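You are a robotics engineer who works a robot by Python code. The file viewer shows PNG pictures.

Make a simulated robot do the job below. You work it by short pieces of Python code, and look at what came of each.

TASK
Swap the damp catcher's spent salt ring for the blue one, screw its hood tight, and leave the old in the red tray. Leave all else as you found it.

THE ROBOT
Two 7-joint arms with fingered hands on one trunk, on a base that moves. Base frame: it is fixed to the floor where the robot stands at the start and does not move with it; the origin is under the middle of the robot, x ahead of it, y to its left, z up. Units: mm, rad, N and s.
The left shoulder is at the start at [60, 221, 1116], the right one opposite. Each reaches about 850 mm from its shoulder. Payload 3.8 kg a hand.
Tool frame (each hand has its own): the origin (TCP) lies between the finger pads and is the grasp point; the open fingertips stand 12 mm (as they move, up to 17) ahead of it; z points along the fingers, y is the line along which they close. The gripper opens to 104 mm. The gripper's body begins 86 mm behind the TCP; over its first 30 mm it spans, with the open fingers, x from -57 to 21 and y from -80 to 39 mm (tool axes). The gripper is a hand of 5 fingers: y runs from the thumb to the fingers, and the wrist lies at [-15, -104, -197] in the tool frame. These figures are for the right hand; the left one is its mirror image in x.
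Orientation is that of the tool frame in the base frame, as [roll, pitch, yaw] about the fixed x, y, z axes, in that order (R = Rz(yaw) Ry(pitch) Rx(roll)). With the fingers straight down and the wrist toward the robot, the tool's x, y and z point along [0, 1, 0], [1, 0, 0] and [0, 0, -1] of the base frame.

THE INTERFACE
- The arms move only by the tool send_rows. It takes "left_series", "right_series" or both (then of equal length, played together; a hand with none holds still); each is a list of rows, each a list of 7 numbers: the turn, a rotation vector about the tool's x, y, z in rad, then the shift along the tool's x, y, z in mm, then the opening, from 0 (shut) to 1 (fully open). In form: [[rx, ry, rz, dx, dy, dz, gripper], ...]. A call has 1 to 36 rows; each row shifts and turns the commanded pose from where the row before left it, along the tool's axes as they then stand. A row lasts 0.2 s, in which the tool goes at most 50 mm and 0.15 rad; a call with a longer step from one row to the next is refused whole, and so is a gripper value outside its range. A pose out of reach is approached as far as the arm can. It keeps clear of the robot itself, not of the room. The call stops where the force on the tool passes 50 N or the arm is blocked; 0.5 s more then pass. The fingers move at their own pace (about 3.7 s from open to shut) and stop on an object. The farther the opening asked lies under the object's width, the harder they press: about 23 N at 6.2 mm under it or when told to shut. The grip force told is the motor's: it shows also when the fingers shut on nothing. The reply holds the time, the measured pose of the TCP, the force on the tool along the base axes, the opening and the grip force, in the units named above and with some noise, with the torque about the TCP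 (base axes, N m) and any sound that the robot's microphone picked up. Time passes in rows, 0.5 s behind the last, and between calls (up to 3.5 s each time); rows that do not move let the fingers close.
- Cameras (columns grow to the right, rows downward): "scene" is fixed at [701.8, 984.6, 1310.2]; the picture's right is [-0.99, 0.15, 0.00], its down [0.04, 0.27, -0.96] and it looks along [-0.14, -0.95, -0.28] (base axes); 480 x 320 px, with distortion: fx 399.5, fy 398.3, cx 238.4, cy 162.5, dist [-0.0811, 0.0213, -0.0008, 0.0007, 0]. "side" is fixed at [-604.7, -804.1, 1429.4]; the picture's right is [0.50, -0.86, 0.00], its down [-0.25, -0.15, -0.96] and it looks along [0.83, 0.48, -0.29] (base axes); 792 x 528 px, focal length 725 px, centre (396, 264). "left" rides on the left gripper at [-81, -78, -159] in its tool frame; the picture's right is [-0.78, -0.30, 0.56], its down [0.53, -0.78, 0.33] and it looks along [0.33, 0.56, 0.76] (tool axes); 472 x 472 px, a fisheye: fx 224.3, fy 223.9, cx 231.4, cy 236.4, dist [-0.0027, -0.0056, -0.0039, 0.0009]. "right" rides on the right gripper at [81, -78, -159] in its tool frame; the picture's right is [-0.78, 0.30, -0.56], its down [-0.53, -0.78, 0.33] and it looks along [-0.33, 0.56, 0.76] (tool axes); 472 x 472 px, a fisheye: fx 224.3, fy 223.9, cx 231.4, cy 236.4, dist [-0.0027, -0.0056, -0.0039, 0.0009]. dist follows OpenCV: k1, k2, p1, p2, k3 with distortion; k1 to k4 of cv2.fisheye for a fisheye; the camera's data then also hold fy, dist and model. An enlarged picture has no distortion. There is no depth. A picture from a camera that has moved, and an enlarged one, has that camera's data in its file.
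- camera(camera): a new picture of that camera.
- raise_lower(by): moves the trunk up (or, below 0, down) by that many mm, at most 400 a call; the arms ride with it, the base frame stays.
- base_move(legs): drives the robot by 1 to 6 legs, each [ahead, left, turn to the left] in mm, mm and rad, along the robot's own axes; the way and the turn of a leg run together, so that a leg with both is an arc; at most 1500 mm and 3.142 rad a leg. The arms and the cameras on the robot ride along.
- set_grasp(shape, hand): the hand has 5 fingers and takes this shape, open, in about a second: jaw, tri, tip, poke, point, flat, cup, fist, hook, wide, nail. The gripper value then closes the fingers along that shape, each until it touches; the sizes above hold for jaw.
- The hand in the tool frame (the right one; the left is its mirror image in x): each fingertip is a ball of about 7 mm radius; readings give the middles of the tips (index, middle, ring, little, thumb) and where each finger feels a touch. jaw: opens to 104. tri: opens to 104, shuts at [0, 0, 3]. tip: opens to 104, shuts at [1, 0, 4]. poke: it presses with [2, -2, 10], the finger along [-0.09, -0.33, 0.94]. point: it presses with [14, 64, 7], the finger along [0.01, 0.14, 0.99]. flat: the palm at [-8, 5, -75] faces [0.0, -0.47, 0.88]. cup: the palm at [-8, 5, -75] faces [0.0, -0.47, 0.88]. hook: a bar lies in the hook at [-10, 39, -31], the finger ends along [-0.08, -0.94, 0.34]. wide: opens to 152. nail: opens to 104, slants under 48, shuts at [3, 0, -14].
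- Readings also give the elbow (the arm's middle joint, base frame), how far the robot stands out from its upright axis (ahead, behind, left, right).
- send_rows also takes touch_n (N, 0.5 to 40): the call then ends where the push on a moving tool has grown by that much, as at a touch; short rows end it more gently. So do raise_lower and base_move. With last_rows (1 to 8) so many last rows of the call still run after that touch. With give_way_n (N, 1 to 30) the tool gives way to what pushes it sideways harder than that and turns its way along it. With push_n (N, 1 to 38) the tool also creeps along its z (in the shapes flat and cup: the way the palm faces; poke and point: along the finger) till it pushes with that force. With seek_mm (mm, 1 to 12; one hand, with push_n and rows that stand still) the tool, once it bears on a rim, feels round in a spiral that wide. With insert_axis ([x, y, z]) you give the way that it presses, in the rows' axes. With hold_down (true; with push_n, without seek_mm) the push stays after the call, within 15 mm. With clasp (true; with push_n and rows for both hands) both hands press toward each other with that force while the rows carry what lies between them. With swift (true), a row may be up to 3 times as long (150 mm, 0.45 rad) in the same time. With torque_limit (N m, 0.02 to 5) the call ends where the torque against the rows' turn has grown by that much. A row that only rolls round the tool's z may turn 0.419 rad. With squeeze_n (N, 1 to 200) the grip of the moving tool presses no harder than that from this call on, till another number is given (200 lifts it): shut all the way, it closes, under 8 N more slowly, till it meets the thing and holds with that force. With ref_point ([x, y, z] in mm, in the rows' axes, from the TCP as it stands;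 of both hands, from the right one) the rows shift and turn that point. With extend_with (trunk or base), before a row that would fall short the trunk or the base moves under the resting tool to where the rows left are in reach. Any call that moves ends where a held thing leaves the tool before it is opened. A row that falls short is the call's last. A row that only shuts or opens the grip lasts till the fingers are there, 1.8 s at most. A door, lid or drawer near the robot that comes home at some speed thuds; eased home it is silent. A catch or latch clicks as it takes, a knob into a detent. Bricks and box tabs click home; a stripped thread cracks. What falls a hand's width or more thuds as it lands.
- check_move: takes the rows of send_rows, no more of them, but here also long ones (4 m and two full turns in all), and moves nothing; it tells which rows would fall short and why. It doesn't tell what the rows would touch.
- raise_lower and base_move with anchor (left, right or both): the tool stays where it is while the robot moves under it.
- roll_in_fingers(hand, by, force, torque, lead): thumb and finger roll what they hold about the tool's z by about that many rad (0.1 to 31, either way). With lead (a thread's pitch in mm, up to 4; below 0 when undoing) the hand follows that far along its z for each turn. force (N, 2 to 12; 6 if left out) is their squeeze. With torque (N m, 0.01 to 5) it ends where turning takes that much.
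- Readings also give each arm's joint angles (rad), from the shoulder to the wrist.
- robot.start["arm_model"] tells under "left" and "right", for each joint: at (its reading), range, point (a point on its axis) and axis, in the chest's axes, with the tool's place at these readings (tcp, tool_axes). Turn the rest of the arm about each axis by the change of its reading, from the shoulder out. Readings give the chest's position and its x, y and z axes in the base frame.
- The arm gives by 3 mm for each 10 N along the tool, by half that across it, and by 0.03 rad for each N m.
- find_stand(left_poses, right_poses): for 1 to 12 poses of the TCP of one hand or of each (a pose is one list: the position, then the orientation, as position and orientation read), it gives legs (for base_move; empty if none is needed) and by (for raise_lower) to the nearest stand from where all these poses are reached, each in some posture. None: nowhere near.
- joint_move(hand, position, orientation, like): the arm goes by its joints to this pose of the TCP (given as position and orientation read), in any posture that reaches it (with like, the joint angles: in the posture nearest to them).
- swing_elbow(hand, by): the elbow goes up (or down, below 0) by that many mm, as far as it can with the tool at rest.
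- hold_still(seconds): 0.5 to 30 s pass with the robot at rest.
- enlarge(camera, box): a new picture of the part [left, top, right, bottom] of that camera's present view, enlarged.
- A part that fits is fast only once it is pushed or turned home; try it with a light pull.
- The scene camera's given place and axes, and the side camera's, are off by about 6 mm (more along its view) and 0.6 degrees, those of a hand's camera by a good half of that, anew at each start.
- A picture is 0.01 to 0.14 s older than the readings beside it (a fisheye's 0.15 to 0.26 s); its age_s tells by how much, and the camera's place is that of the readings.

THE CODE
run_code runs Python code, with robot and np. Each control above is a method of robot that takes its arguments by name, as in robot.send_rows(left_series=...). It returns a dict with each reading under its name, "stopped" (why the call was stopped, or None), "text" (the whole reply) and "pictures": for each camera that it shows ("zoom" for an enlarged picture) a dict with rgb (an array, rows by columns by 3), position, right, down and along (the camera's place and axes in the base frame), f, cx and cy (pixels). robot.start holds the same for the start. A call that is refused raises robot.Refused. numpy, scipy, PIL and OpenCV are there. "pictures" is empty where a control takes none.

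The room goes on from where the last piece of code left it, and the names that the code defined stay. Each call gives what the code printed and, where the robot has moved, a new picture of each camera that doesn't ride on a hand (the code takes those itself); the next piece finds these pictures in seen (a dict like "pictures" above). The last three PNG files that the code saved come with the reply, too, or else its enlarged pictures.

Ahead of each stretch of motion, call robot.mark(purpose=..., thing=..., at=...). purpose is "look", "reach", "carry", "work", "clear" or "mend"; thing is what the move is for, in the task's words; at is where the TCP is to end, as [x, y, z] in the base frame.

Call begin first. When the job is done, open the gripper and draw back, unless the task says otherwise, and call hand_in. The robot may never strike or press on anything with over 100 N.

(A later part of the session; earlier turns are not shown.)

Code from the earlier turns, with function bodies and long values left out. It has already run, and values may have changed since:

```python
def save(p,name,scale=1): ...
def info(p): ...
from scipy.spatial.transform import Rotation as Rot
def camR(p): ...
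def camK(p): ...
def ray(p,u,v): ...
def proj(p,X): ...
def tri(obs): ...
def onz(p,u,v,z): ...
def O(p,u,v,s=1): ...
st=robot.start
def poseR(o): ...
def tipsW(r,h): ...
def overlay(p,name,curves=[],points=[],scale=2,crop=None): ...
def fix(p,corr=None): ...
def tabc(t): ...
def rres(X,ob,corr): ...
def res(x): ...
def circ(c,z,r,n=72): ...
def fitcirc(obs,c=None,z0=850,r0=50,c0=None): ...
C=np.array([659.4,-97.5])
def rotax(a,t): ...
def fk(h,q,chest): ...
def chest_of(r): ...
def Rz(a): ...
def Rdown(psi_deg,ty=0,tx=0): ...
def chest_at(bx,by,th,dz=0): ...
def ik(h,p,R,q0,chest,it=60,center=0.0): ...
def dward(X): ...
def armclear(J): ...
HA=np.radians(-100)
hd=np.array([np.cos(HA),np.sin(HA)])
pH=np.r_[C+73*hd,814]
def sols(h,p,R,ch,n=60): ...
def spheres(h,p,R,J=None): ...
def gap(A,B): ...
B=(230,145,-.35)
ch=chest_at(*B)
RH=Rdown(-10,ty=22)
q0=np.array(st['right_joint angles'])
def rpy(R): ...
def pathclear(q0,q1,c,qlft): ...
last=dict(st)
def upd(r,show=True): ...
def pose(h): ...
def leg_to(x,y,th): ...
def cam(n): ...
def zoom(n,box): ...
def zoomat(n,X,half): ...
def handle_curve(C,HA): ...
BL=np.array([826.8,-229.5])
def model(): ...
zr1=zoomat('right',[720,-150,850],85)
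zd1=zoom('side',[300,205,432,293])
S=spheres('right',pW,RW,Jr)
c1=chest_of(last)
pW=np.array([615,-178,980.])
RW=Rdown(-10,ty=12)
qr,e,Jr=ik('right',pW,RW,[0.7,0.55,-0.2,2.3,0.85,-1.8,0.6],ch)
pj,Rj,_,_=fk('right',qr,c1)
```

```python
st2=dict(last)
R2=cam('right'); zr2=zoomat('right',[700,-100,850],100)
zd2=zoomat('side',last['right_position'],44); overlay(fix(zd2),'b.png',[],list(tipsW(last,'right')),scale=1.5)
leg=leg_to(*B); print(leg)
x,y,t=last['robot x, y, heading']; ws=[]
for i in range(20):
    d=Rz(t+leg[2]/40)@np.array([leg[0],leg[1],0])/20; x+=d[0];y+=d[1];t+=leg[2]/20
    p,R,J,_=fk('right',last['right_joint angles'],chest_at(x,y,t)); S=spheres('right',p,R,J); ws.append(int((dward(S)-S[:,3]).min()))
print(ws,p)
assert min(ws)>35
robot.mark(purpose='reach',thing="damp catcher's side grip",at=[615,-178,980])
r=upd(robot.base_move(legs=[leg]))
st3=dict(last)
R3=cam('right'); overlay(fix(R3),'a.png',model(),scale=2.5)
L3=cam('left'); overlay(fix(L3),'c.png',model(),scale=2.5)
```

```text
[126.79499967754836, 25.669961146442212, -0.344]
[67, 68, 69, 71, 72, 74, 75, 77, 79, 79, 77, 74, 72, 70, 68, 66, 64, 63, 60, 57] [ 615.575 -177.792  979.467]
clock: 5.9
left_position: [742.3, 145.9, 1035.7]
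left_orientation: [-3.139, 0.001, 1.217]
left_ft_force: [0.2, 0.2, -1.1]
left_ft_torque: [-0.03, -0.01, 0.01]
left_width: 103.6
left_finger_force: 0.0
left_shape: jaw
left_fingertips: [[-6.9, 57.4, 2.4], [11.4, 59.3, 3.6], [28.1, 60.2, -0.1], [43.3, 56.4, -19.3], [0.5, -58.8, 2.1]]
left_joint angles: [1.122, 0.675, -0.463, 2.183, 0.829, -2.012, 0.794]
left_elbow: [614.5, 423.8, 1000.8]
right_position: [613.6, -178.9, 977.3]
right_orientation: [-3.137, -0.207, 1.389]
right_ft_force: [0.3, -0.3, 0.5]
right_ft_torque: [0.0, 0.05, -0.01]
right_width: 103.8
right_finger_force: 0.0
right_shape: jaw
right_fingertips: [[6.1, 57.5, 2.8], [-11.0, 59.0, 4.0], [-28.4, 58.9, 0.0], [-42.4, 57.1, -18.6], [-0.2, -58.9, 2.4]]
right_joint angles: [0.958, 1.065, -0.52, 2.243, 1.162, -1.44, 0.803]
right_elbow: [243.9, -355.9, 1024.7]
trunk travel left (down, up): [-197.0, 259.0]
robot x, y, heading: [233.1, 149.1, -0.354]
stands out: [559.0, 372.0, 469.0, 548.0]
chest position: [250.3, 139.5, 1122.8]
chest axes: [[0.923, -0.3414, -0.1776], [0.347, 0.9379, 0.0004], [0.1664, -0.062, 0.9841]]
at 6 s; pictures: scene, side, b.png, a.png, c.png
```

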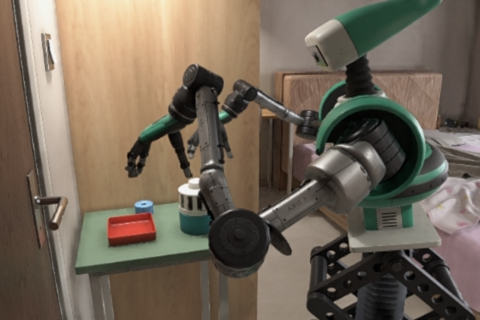

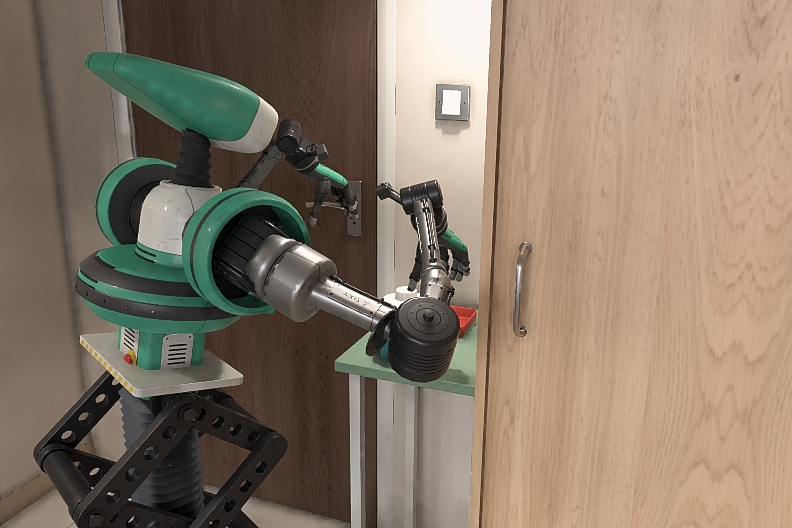

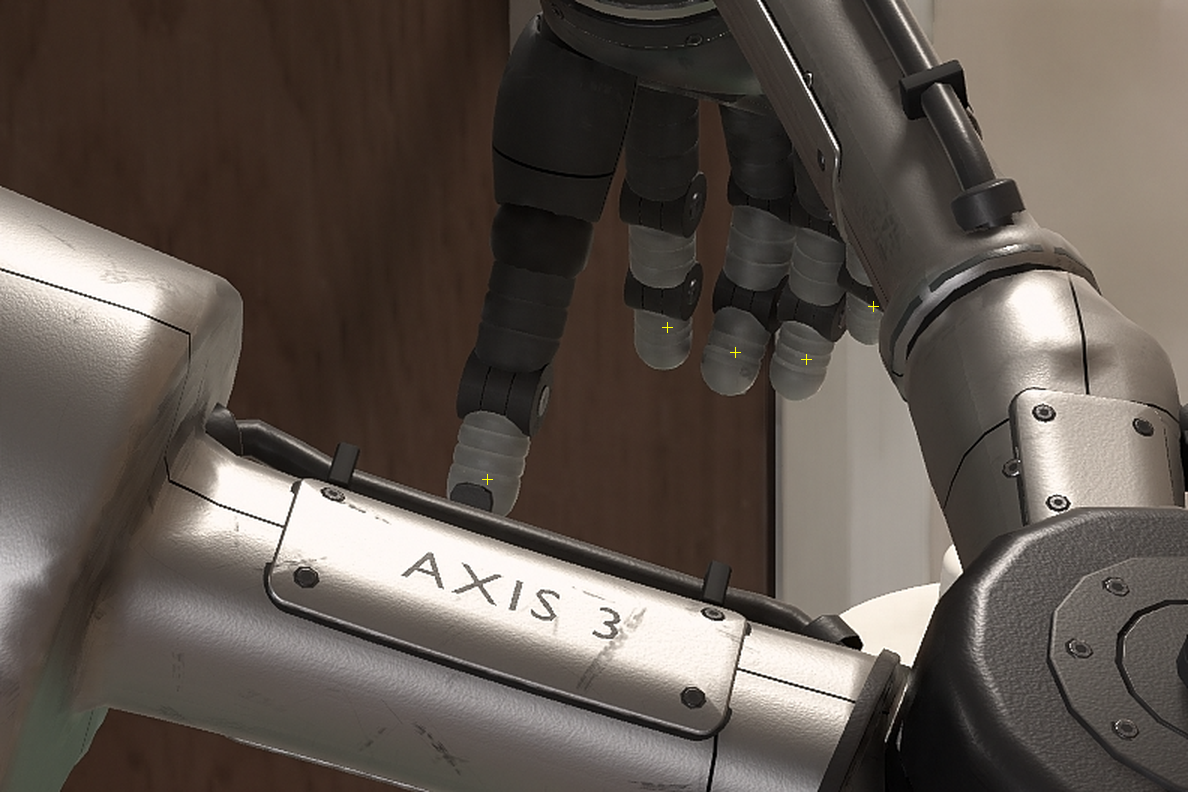

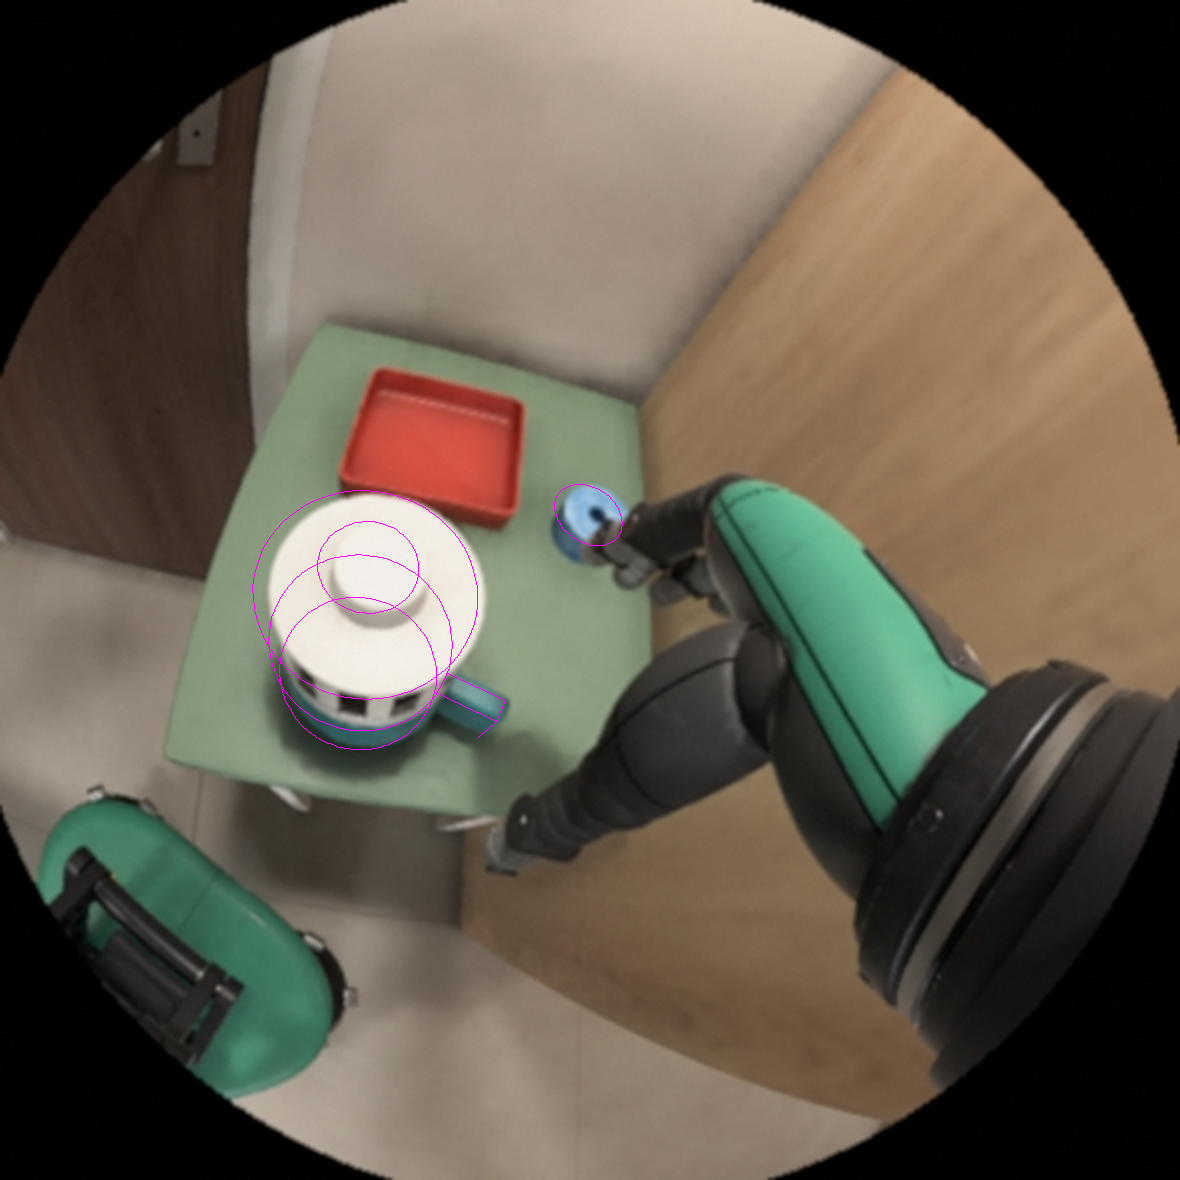

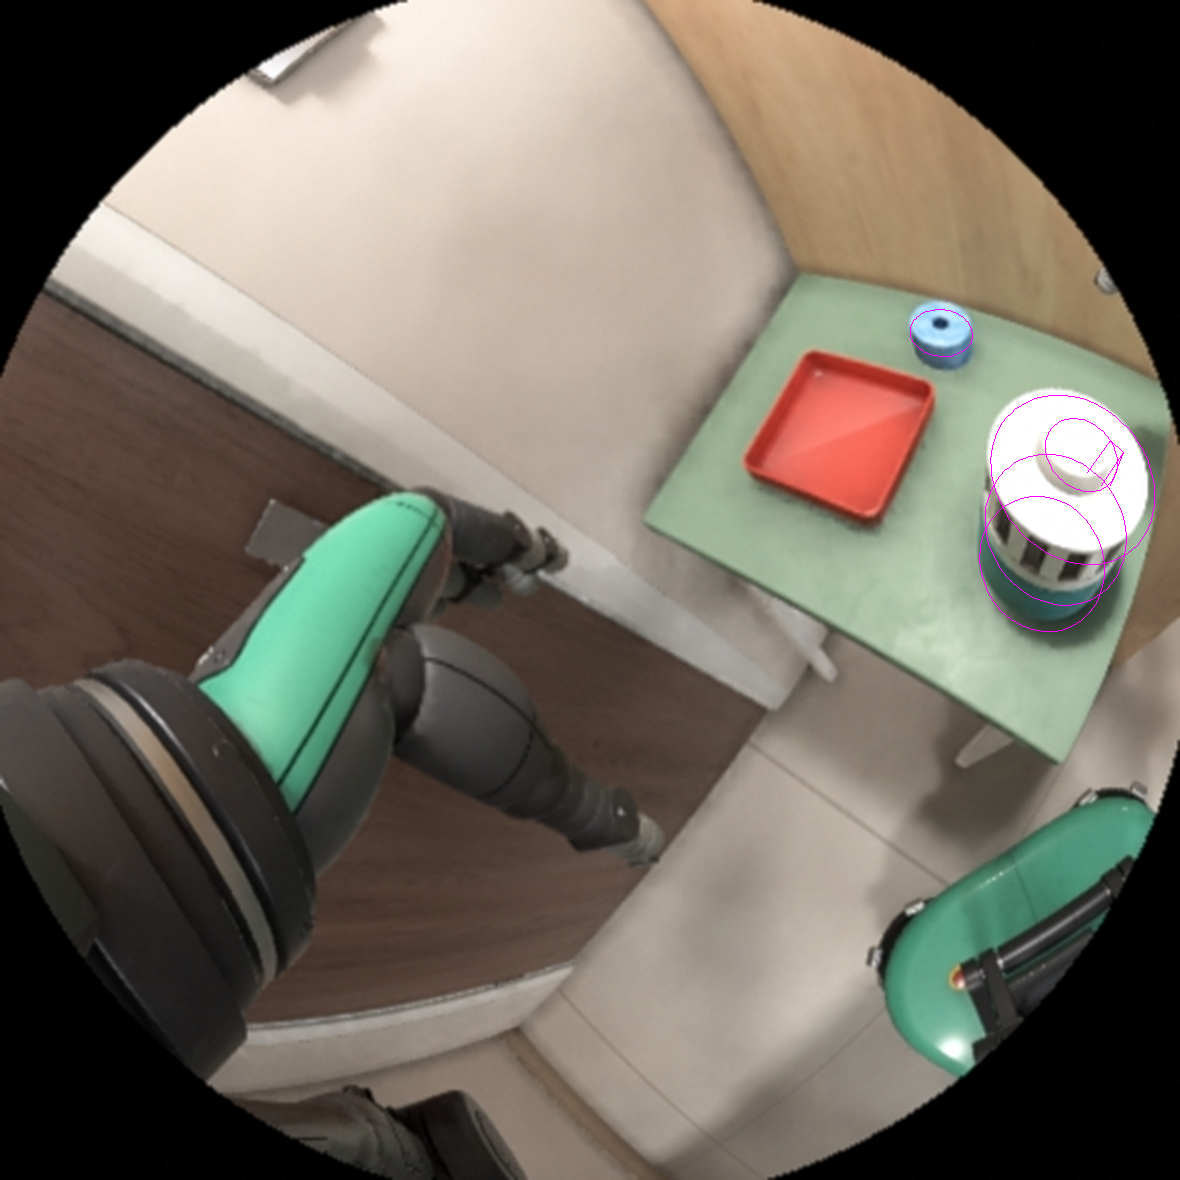

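```python
rr=robot.camera(camera='right'); print(rr.keys()); print(rr['text'])
zr3=zoom('right',[90,150,260,320]); overlay(fix(zr3),'a.png',model(),scale=2.5)
zl3=zoom('left',[350,115,470,255]); overlay(fix(zl3),'c.png',model(),scale=2.5)
zd3=zoomat('side',last['right_position'],44); overlay(fix(zd3),'b.png',[],list(tipsW(last,'right')),scale=1.5)
for i in range(4): print(cam('right')['position'],cam('left')['position'])
```

```text
dict_keys(['stopped', 'text', 'taken', 'pictures'])
taken
[ 545.3 -120.5 1149.5] [ 642.4   95.  1194.6]
[ 545.3 -120.5 1149.5] [ 642.4   95.  1194.6]
[ 545.3 -120.5 1149.5] [ 642.4   95.  1194.6]
[ 545.3 -120.5 1149.5] [ 642.4   95.  1194.6]
at 6 s; pictures: a.png, c.png, b.png
```

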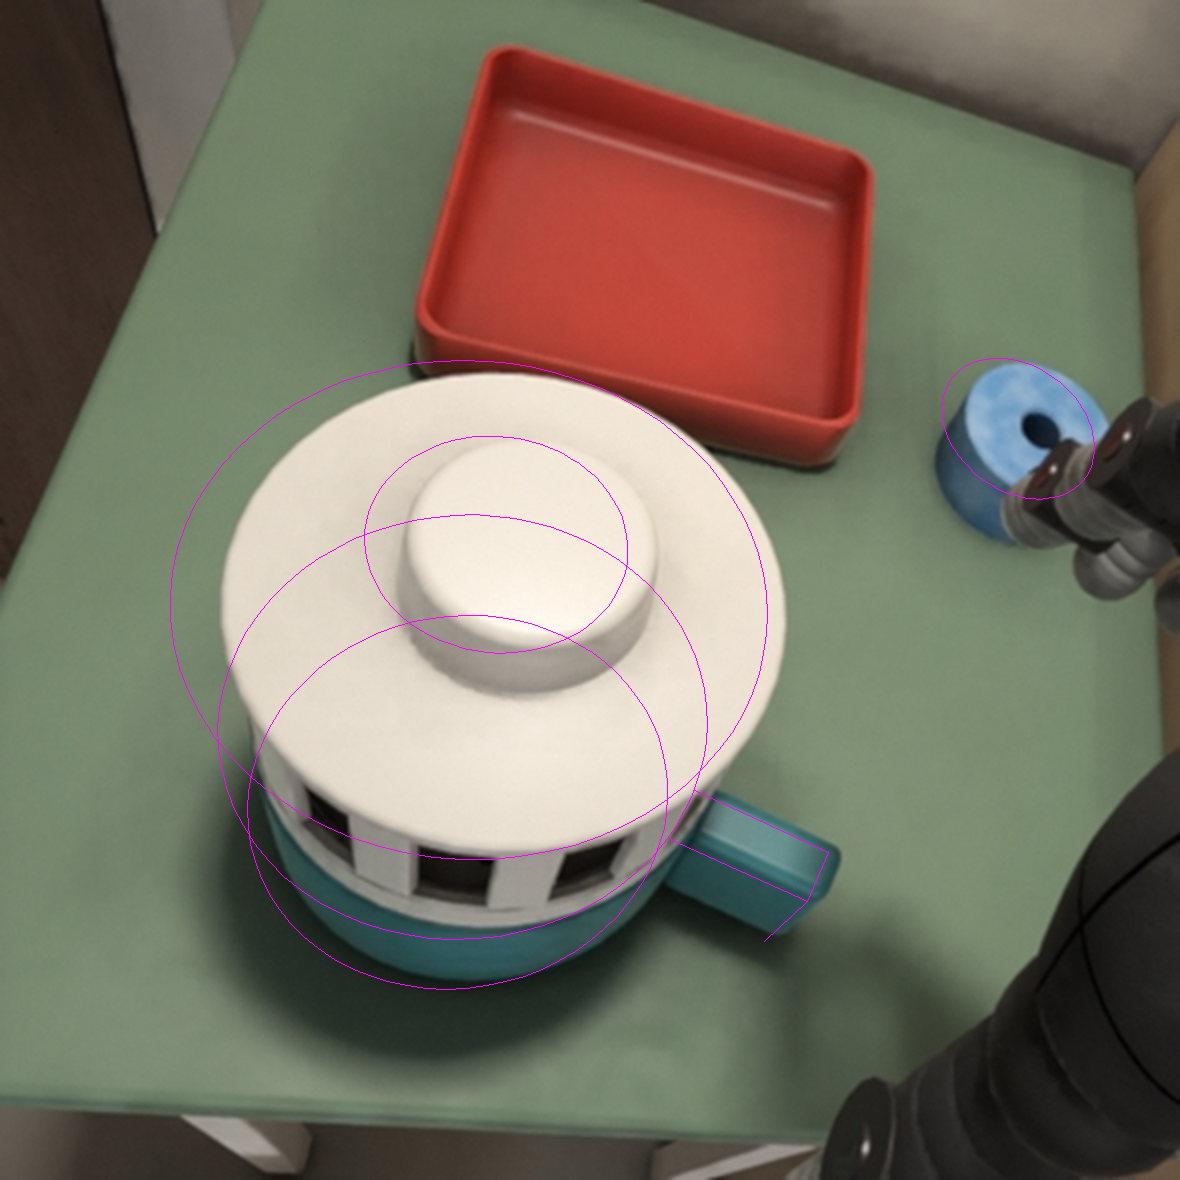

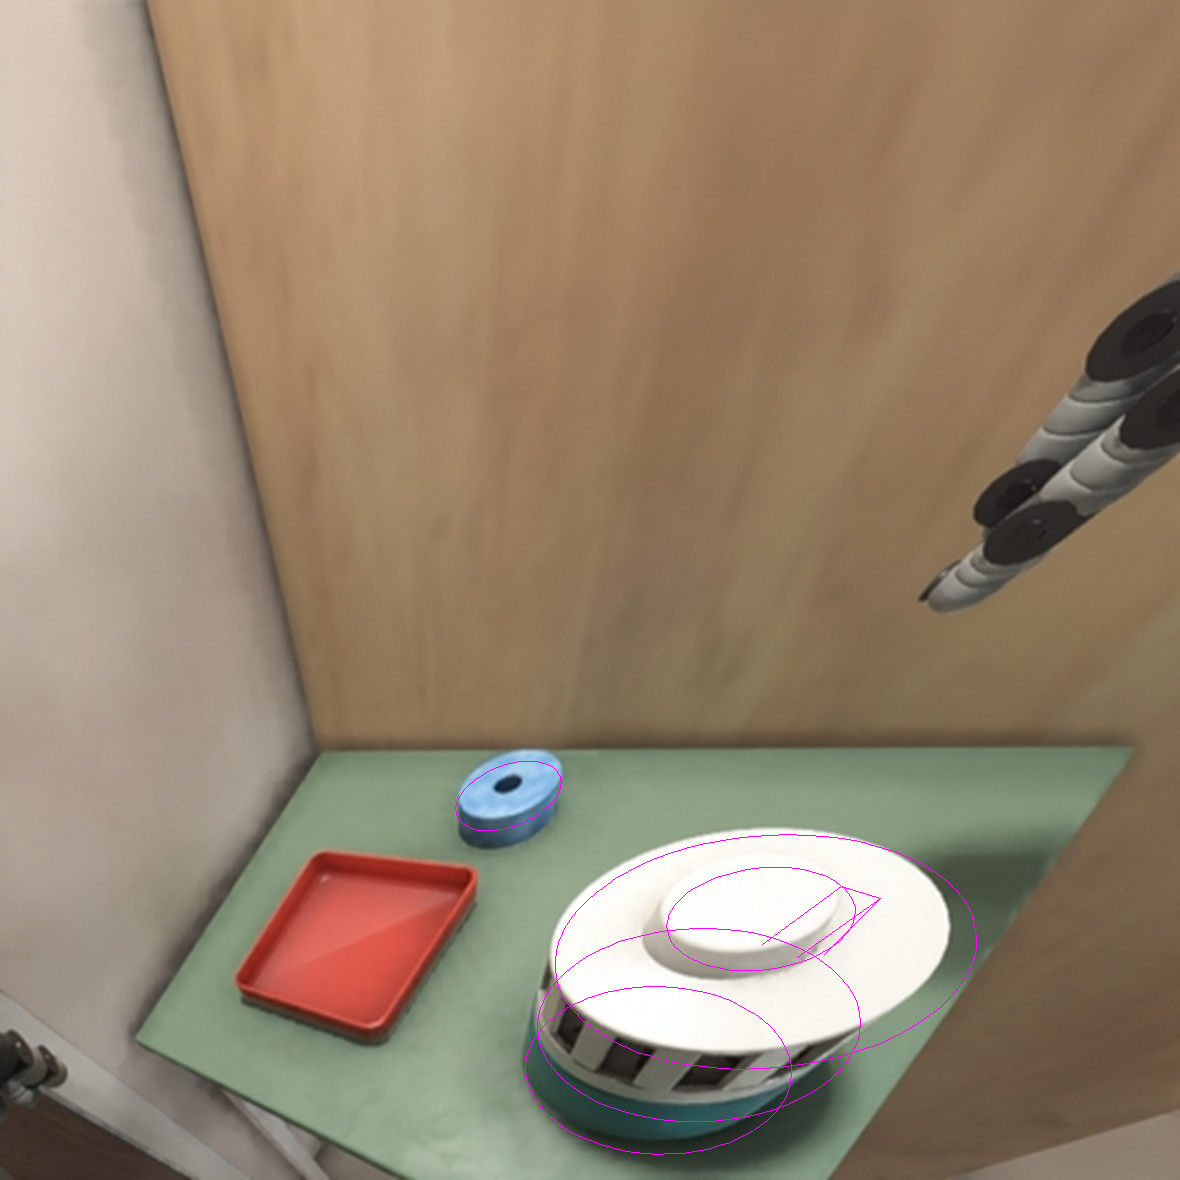

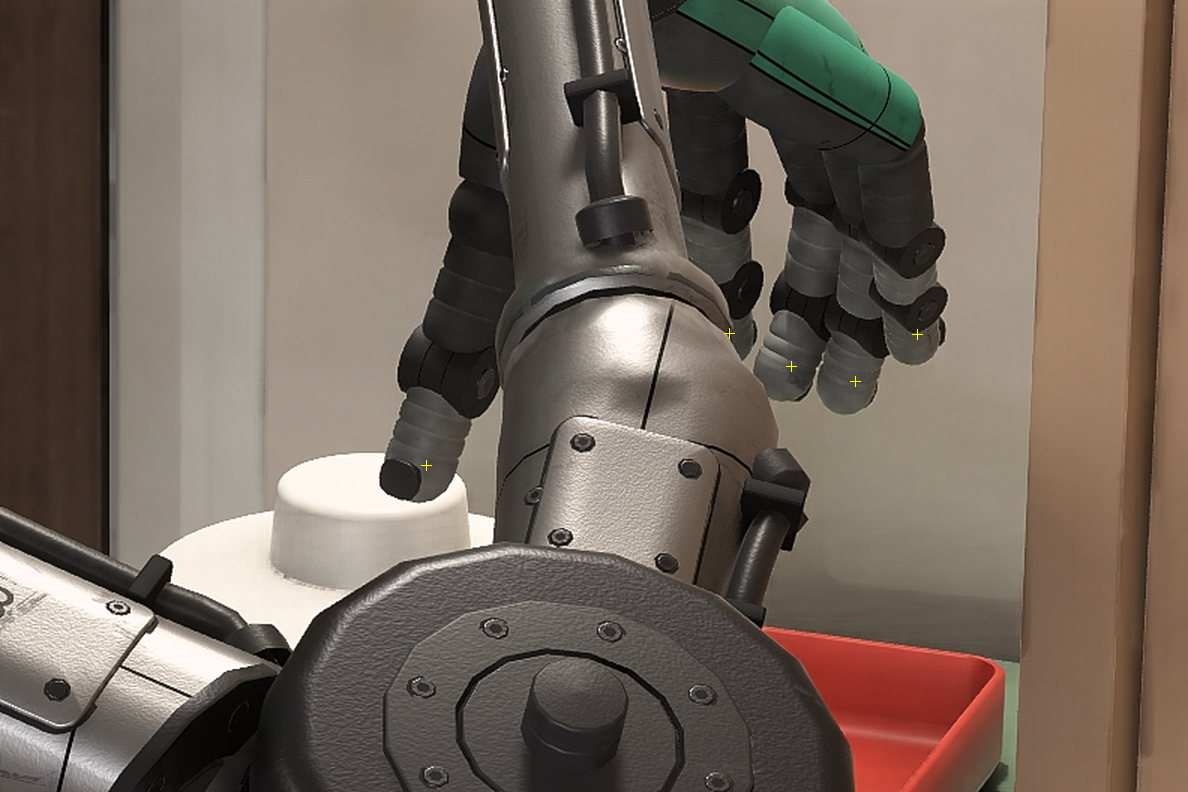

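```python
from scipy.interpolate import PchipInterpolator
from scipy.spatial.transform import Slerp
def ease(n,a=.25):
    t=(np.arange(n)+.5)/n; v=np.minimum(1,np.minimum(t,1-t)/a); s=np.cumsum(v); return s/s[-1]
def path(start,way,n,knots=None,a=.25):
    Ps=np.array([start[0]]+[w[0] for w in way],float); Rs=[start[1]]+[w[1] for w in way]
    if knots is None:
        d=[max(np.linalg.norm(Ps[i+1]-Ps[i]),250*Rot.from_matrix(Rs[i].T@Rs[i+1]).magnitude(),1e-3) for i in range(len(way))]
        knots=np.r_[0,np.cumsum(d)]/np.sum(d)
    knots=np.array(knots,float);knots[-1]=1
    s=np.clip(ease(n,a),0,1); pp=PchipInterpolator(knots,Ps)(s); RR=Slerp(knots,Rot.from_matrix(Rs))(s).as_matrix()
    return list(zip(pp,RR))
def torows(start,poses,g):
    g=np.broadcast_to(g,(len(poses),)); p,R=start; rows=[]
    for (p2,R2),gi in zip(poses,g):
        rows.append([float(v) for v in [*Rot.from_matrix(R.T@R2).as_rotvec(),*(R.T@(p2-p)),gi]]); p,R=p2,R2
    return rows
def sim(pl=None,pr=None,step=3):
    c=chest_of(last); ql=last['left_joint angles'];qr=last['right_joint angles']; n=len(pl or pr)
    for i in range(n):
        a=pl[i] if pl else pose('left'); b=pr[i] if pr else pose('right')
        ql,el,Jl=ik('left',*a,ql,c); qr,er,Jr=ik('right',*b,qr,c)
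        SL=spheres('left',*a,Jl);SR=spheres('right',*b,Jr)
        if i%step==0 or i==n-1: print(i,int(el),int(er),'gap',gap(SL,SR),'ward',int((dward(SR)-SR[:,3]).min()),np.round(Jl[3]),np.round(Jr[3]),np.round(ql,2),np.round(qr,2))
W=lambda mm: mm/104
KOFF=np.array([1.5,0,0.])
def knobpose(psi,z): 
    R=Rdown(psi); return np.r_[C,z]-R@KOFF,R
n=24
pl=path(pose('left'),[knobpose(-172,955)],n,a=.2)
pr=path(pose('right'),[(pH-RH[:,2]*40,RH)],n)
rl=torows(pose('left'),pl,W(70)); rr_=torows(pose('right'),pr,W(46))
print(np.abs(np.array(rl)[:,:3]).max()); sim(pl,pr)
print(robot.check_move(left_series=rl,right_series=rr_)['text'])
```

```text
0.13786549891187383
0 0 0 gap (183, (5, 5)) ward 58 [616. 424. 998.] [ 242. -358. 1024.] [ 1.11  0.68 -0.46  2.19  0.84 -2.    0.79] [ 0.95  1.07 -0.52  2.24  1.16 -1.44  0.8 ]
3 0 0 gap (184, (5, 5)) ward 57 [614. 422. 992.] [ 239. -358. 1021.] [ 1.09  0.67 -0.45  2.17  0.91 -1.91  0.63] [ 0.93  1.07 -0.52  2.24  1.15 -1.4   0.8 ]
6 0 0 gap (197, (5, 5)) ward 55 [614. 409. 983.] [ 231. -357. 1016.] [ 1.07  0.62 -0.47  2.1   1.07 -1.77  0.3 ] [ 0.87  1.08 -0.53  2.22  1.13 -1.33  0.79]
9 0 0 gap (183, (10, 5)) ward 52 [619. 383. 980.] [ 225. -355. 1011.] [ 1.1   0.53 -0.51  1.96  1.23 -1.7  -0.06] [ 0.81  1.09 -0.54  2.2   1.11 -1.26  0.77]
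12 0 0 gap (135, (10, 5)) ward 50 [626. 344. 984.] [ 220. -353. 1004.] [ 1.16  0.41 -0.59  1.76  1.37 -1.72 -0.44] [ 0.76  1.09 -0.55  2.17  1.1  -1.18  0.76]
15 0 0 gap (95, (10, 5)) ward 47 [630. 294. 999.] [ 216. -350.  998.] [ 1.25  0.25 -0.68  1.52  1.49 -1.8  -0.81] [ 0.71  1.08 -0.56  2.14  1.08 -1.11  0.73]
18 0 0 gap (58, (4, 5)) ward 45 [ 626.  236. 1026.] [ 214. -347.  991.] [ 1.37  0.07 -0.77  1.21  1.55 -1.91 -1.21] [ 0.67  1.07 -0.57  2.1   1.08 -1.05  0.71]
21 0 0 gap (32, (4, 5)) ward 43 [ 612.  189. 1056.] [ 213. -345.  987.] [ 1.47 -0.09 -0.85  0.92  1.56 -2.   -1.54] [ 0.65  1.06 -0.58  2.07  1.08 -1.01  0.69]
23 0 0 gap (28, (4, 5)) ward 43 [ 609.  181. 1065.] [ 213. -344.  986.] [ 1.51 -0.12 -0.9   0.86  1.58 -2.01 -1.61] [ 0.65  1.05 -0.58  2.07  1.08 -1.    0.69]
every row is in reach
left fingertips at the last pose, as now bent (base frame): [[600.0, -98.0, 953.0], [602.0, -115.0, 952.0], [603.0, -132.0, 956.0], [608.0, -147.0, 975.0], [717.0, -88.0, 954.0]]
right fingertips at the last pose, as now bent (base frame): [[701.0, -186.0, 854.0], [699.0, -201.0, 846.0], [696.0, -218.0, 844.0], [690.0, -239.0, 856.0], [585.0, -172.0, 852.0]]
at 6 s; pictures: scene, side
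```

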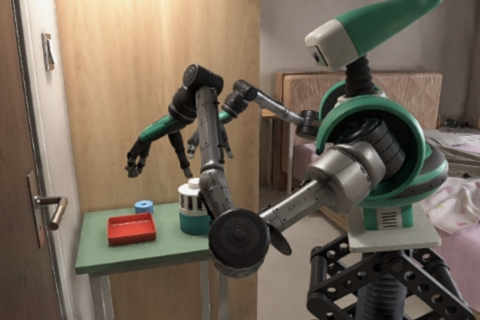

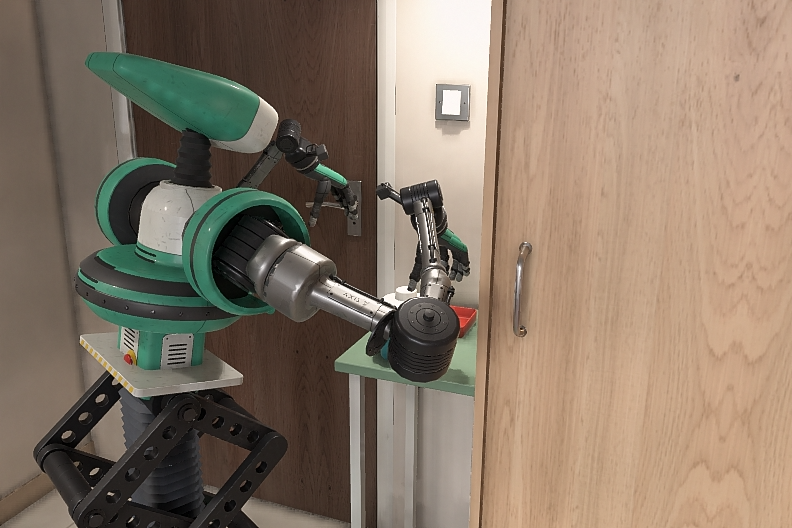

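```python
def camgap(h,p,R,J):
    c=np.array([85,-85,-168.]); 
    if h=='left': c[0]*=-1
    c=p+R@c; a=J[5];d=J[4]-J[5];d/=np.linalg.norm(d); t=max(0,(c-a)@d); return int(np.linalg.norm(c-a-t*d)-26-26)
for dz in(0,100):
  for cen in (0,.3):
    c=chest_of(last); c=(c[0]+[0,0,dz],c[1]); q=last['left_joint angles']; o=[]
    for psi in range(0,-190,-10):
        p,R=knobpose(psi,922); q,e,J=ik('left',p,R,q,c,center=cen)
        if psi<-90:o.append((psi,int(e),camgap('left',p,R,J),int(J[3][2])))
    print(dz,cen,o)
```

```text
0 0 [(-100, 0, 53, 1046), (-110, 0, 49, 1046), (-120, 0, 39, 1047), (-130, 0, 26, 1049), (-140, 0, 9, 1053), (-150, 0, -8, 1060), (-160, 0, -28, 1067), (-170, 0, -39, 1076), (-180, 0, -25, 1086)]
0 0.3 [(-100, 0, 53, 1036), (-110, 0, 48, 1035), (-120, 0, 38, 1037), (-130, 0, 25, 1041), (-140, 0, 8, 1048), (-150, 0, -9, 1056), (-160, 0, -28, 1065), (-170, 0, -40, 1074), (-180, 0, -26, 1084)]
100 0 [(-100, 0, 52, 1075), (-110, 0, 46, 1079), (-120, 0, 36, 1084), (-130, 0, 23, 1090), (-140, 0, 6, 1097), (-150, 0, -9, 1105), (-160, 0, -23, 1116), (-170, 0, -24, 1127), (-180, 0, -11, 1139)]
100 0.3 [(-100, 0, 52, 1078), (-110, 0, 46, 1080), (-120, 0, 36, 1084), (-130, 0, 23, 1090), (-140, 0, 7, 1098), (-150, 0, -9, 1107), (-160, 0, -22, 1117), (-170, 0, -24, 1127), (-180, 0, -11, 1138)]
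at 6 s; pictures: none, as the robot has not moved
```

```python
def brief(r):
    print('stopped:',r['stopped'],'clock',r.get('clock'))
    skip=('text','pictures','stopped','clock','chest axes','stands out','left_shape','right_shape','left_orientation','right_orientation','robot x, y, heading','trunk travel left (down, up)')
    for k,v in r.items():
        if k not in skip: print(' ',k,v)
    for h in('left','right'):
        if h+'_orientation' in r:
            R=poseR(r[h+'_orientation']); print(' ',h,'psi',round(np.degrees(np.arctan2(R[1,1],R[0,1])),1),'z',R[:,2])
CMD={}
def go(pl=None,pr=None,gl=None,gr=None,sl=None,sr=None,**kw):
    a={}
    if pl: a['left_series']=torows(sl or CMD.get('left') or pose('left'),pl,gl)
    if pr: a['right_series']=torows(sr or CMD.get('right') or pose('right'),pr,gr)
    r=robot.send_rows(**a,**kw); upd(r,False); brief(r)
    for h,pp in(('left',pl),('right',pr)):
        if pp:
            CMD[h]=pp[-1] if r['stopped'] is None else pose(h)
            print(' ',h,'off target',pose(h)[0]-pp[-1][0])
    return r
n=18
pl=path(pose('left'),[knobpose(-135,955)],n,a=.22)
pr=path(pose('right'),[(pH-RH[:,2]*40,RH)],n)
robot.mark(purpose='reach',thing="damp catcher's side grip and hood knob",at=[float(v) for v in pl[-1][0]])
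r=go(pl,pr,W(70),W(46))
```

```text
stopped: None clock 9.9
  left_position [658.2, -95.3, 955.2]
  left_ft_force [0.0, -0.9, -1.0]
  left_ft_torque [-0.01, -0.03, 0.02]
  left_width 71.8
  left_finger_force 0.1
  left_fingertips [[-6.1, 41.8, 4.4], [11.4, 42.6, 4.0], [26.8, 43.4, 0.5], [42.0, 44.4, -13.6], [-0.7, -43.5, 2.7]]
  left_joint angles [1.396, 0.138, -0.932, 1.297, 1.592, -1.641, -0.932]
  left_elbow [630.2, 253.5, 1028.6]
  right_position [642.7, -182.5, 853.8]
  right_ft_force [0.2, -0.6, 0.0]
  right_ft_torque [0.0, 0.01, 0.0]
  right_width 46.1
  right_finger_force 0.1
  right_fingertips [[5.9, 29.6, 4.3], [-10.7, 29.8, 2.9], [-28.1, 30.5, -0.5], [-43.5, 33.2, -12.4], [0.2, -31.3, 3.1]]
  right_joint angles [0.644, 1.049, -0.572, 2.07, 1.077, -1.012, 0.682]
  right_elbow [212.6, -342.1, 984.4]
  left joints allow a turn about the tool's z of [1.047, -3.84]
  right joints allow a turn about the tool's z of [1.222, -3.316]
  chest position [248.4, 140.2, 1122.4]
  left psi -135.0 z [-0.005  0.003 -1.   ]
  right psi -9.6 z [ 0.066  0.369 -0.927]
  left off target [-0.139  1.139  0.2  ]
  right off target [-1.422  1.648  2.713]
at 10 s; pictures: scene, side
```

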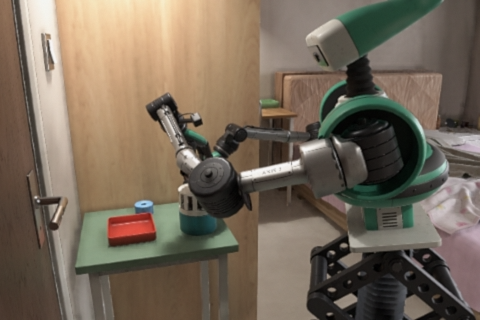

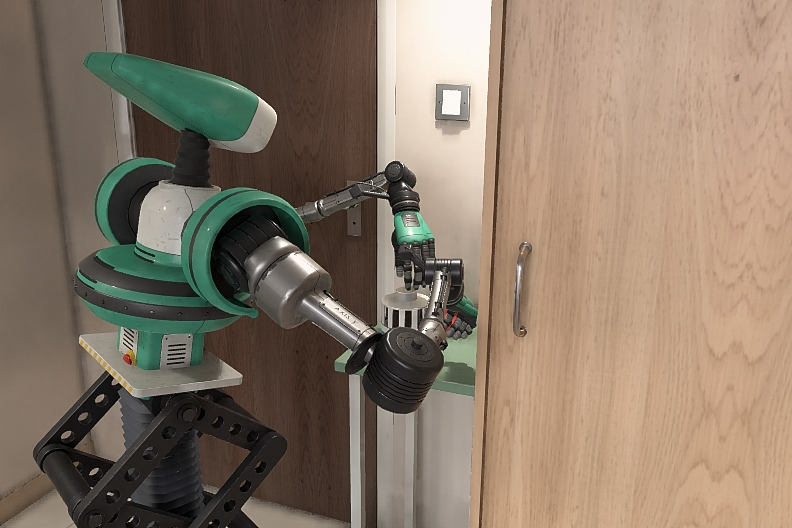

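```python
st4=dict(last)
zr4=zoomat('right',np.r_[C+50*hd,840],120); overlay(fix(zr4),'a.png',model(),list(tipsW(last,'right')),scale=2.5)
zl4=zoomat('left',np.r_[C,920],80); overlay(fix(zl4),'b.png',model(),list(tipsW(last,'left')),scale=2.5)
zd4=zoomat('side',np.r_[C,930],60); overlay(fix(zd4),'c.png',model(),list(tipsW(last,'left')),scale=1.5)
```

```text
at 10 s; pictures: a.png, b.png, c.png
```

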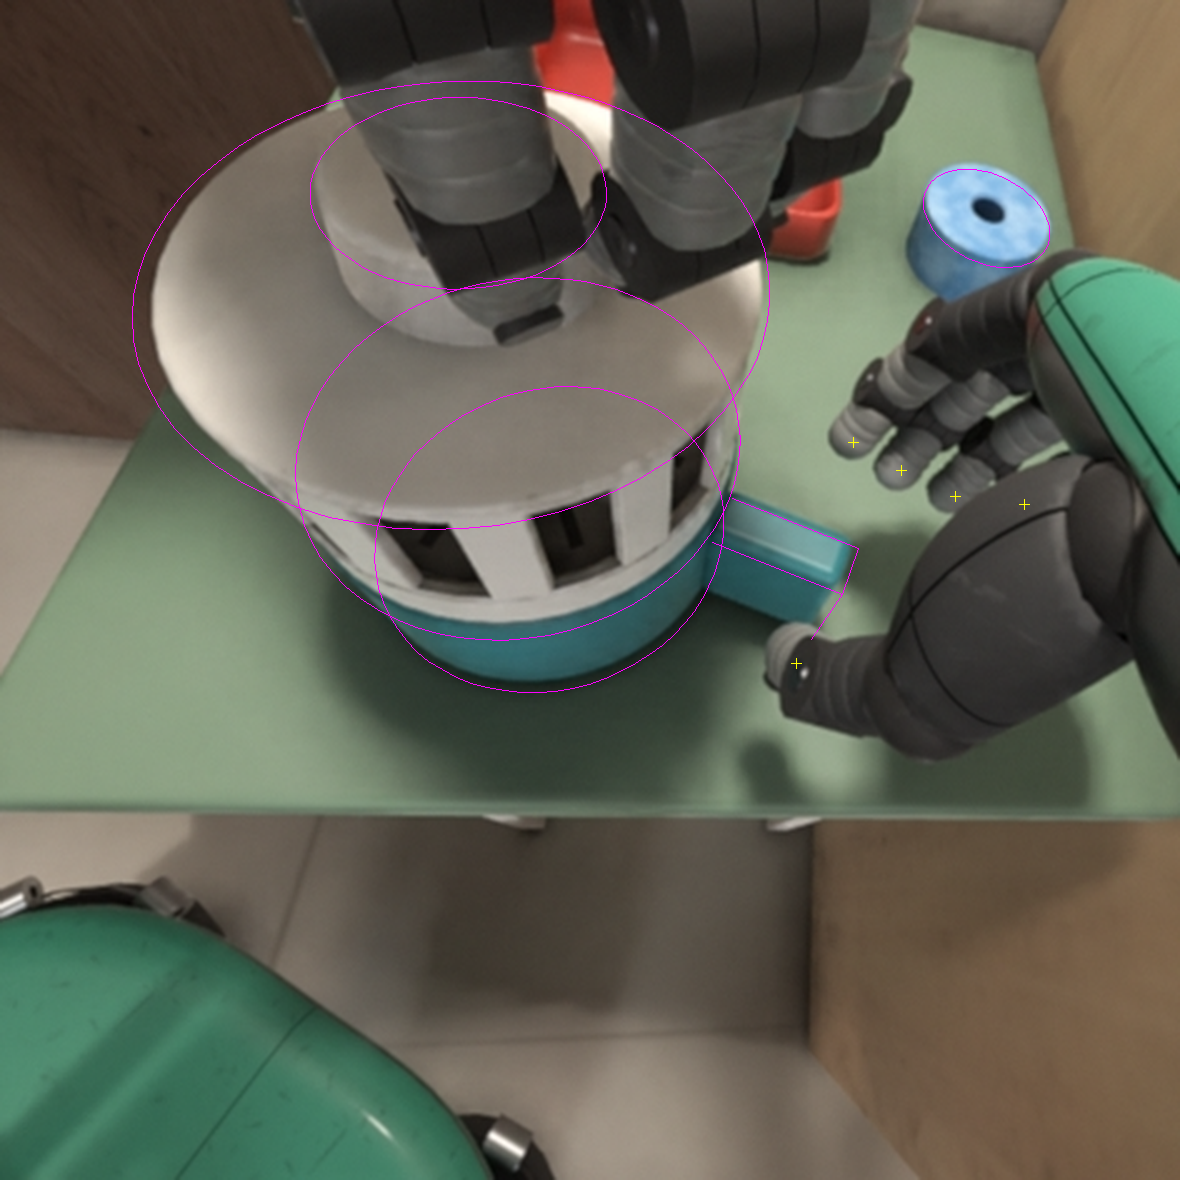

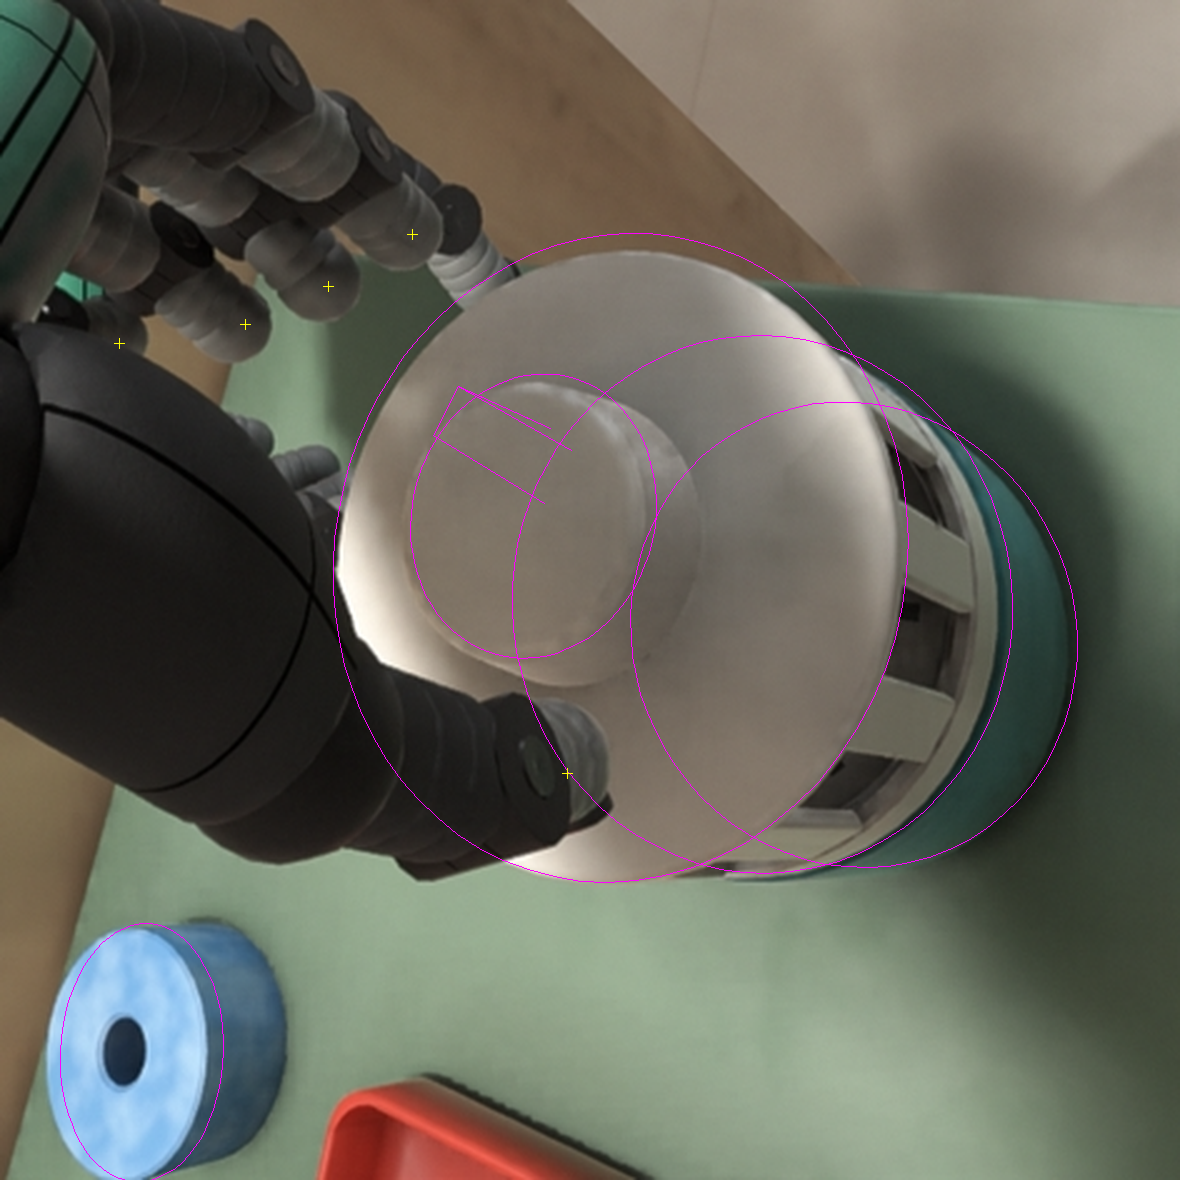

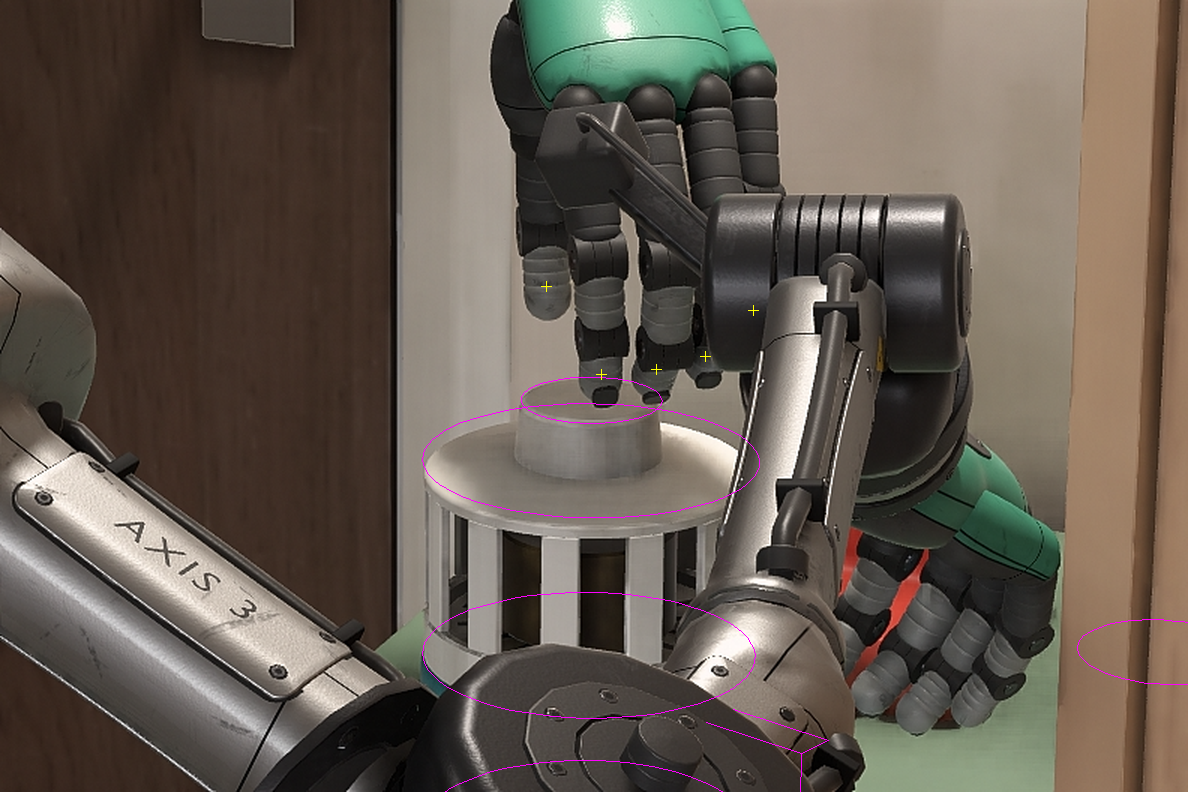

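```python
C=np.array([661.,-97.8]); pH=np.r_[C+73*hd,817]
CMD['right']=(pose('right')[0],CMD['right'][1]); CMD['left']=(CMD['left'][0]+[0,.7,0],CMD['left'][1])
n=6
pl=path(CMD['left'],[knobpose(-135,925.5)],n); pr=path(CMD['right'],[(pH,RH)],n)
pl+=[pl[-1]]*2; pr+=[pr[-1]]*2
robot.mark(purpose='reach',thing="damp catcher's side grip and hood knob",at=[float(v) for v in pH])
r=go(pl,pr,W(58),[W(30)]*n+[0,0])
zl5=zoomat('left',np.r_[C,920],60); overlay(fix(zl5),'b.png',model()[:1],list(tipsW(last,'left')),scale=2)
zr5=zoomat('right',np.r_[C+50*hd,840],130); overlay(fix(zr5),'a.png',[handle_curve(C,HA)],list(tipsW(last,'right')),scale=2)
zd5=zoomat('side',np.r_[C,910],44); save(zd5,'c.png',1.5)
```

```text
stopped: None clock 13.3
  left_position [659.4, -98.0, 925.4]
  left_ft_force [-0.2, 0.8, -0.2]
  left_mean force [-0.14, 0.01, 0.32]
  left_ft_torque [0.02, 0.02, 0.0]
  left_width 58.7
  left_finger_force 0.1
  left_fingertips [[-5.8, 35.2, 3.5], [10.7, 35.8, 3.6], [27.2, 37.2, 0.7], [41.5, 39.5, -11.6], [-0.7, -36.8, 3.3]]
  left_joint angles [1.349, 0.143, -0.951, 1.293, 1.562, -1.606, -0.969]
  left_elbow [627.1, 254.4, 1019.0]
  right_position [647.7, -168.8, 817.3]
  right_ft_force [0.1, 0.5, 0.4]
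  right_mean force [-0.16, 0.51, 0.44]
  right_ft_torque [-0.04, -0.07, 0.03]
  right_width 8.1
  right_finger_force 23.2
  right_fingertips [[3.0, 12.1, 3.9], [-11.0, 12.5, 4.4], [-27.2, 2.7, -0.3], [-43.5, 6.8, -11.9], [0.3, -13.3, 2.0]]
  right_touch [[3.1, 7.9, 4.5], [-9.7, 7.4, 4.3], [-22.9, 1.3, 5.7], None, [-0.3, -7.3, 1.9]]
  right_joint angles [0.602, 0.991, -0.621, 2.037, 0.979, -0.958, 0.691]
  right_elbow [216.8, -334.3, 968.7]
  left joints allow a turn about the tool's z of [1.047, -3.84]
  right joints allow a turn about the tool's z of [1.047, -3.316]
  chest position [248.3, 140.3, 1122.4]
  left psi -134.9 z [-0.005  0.002 -1.   ]
  right psi -9.8 z [ 0.07   0.367 -0.928]
  left off target [-0.539 -1.261 -0.1  ]
  right off target [-0.624  0.891  0.3  ]
at 13 s; pictures: scene, side, b.png, a.png, c.png
```

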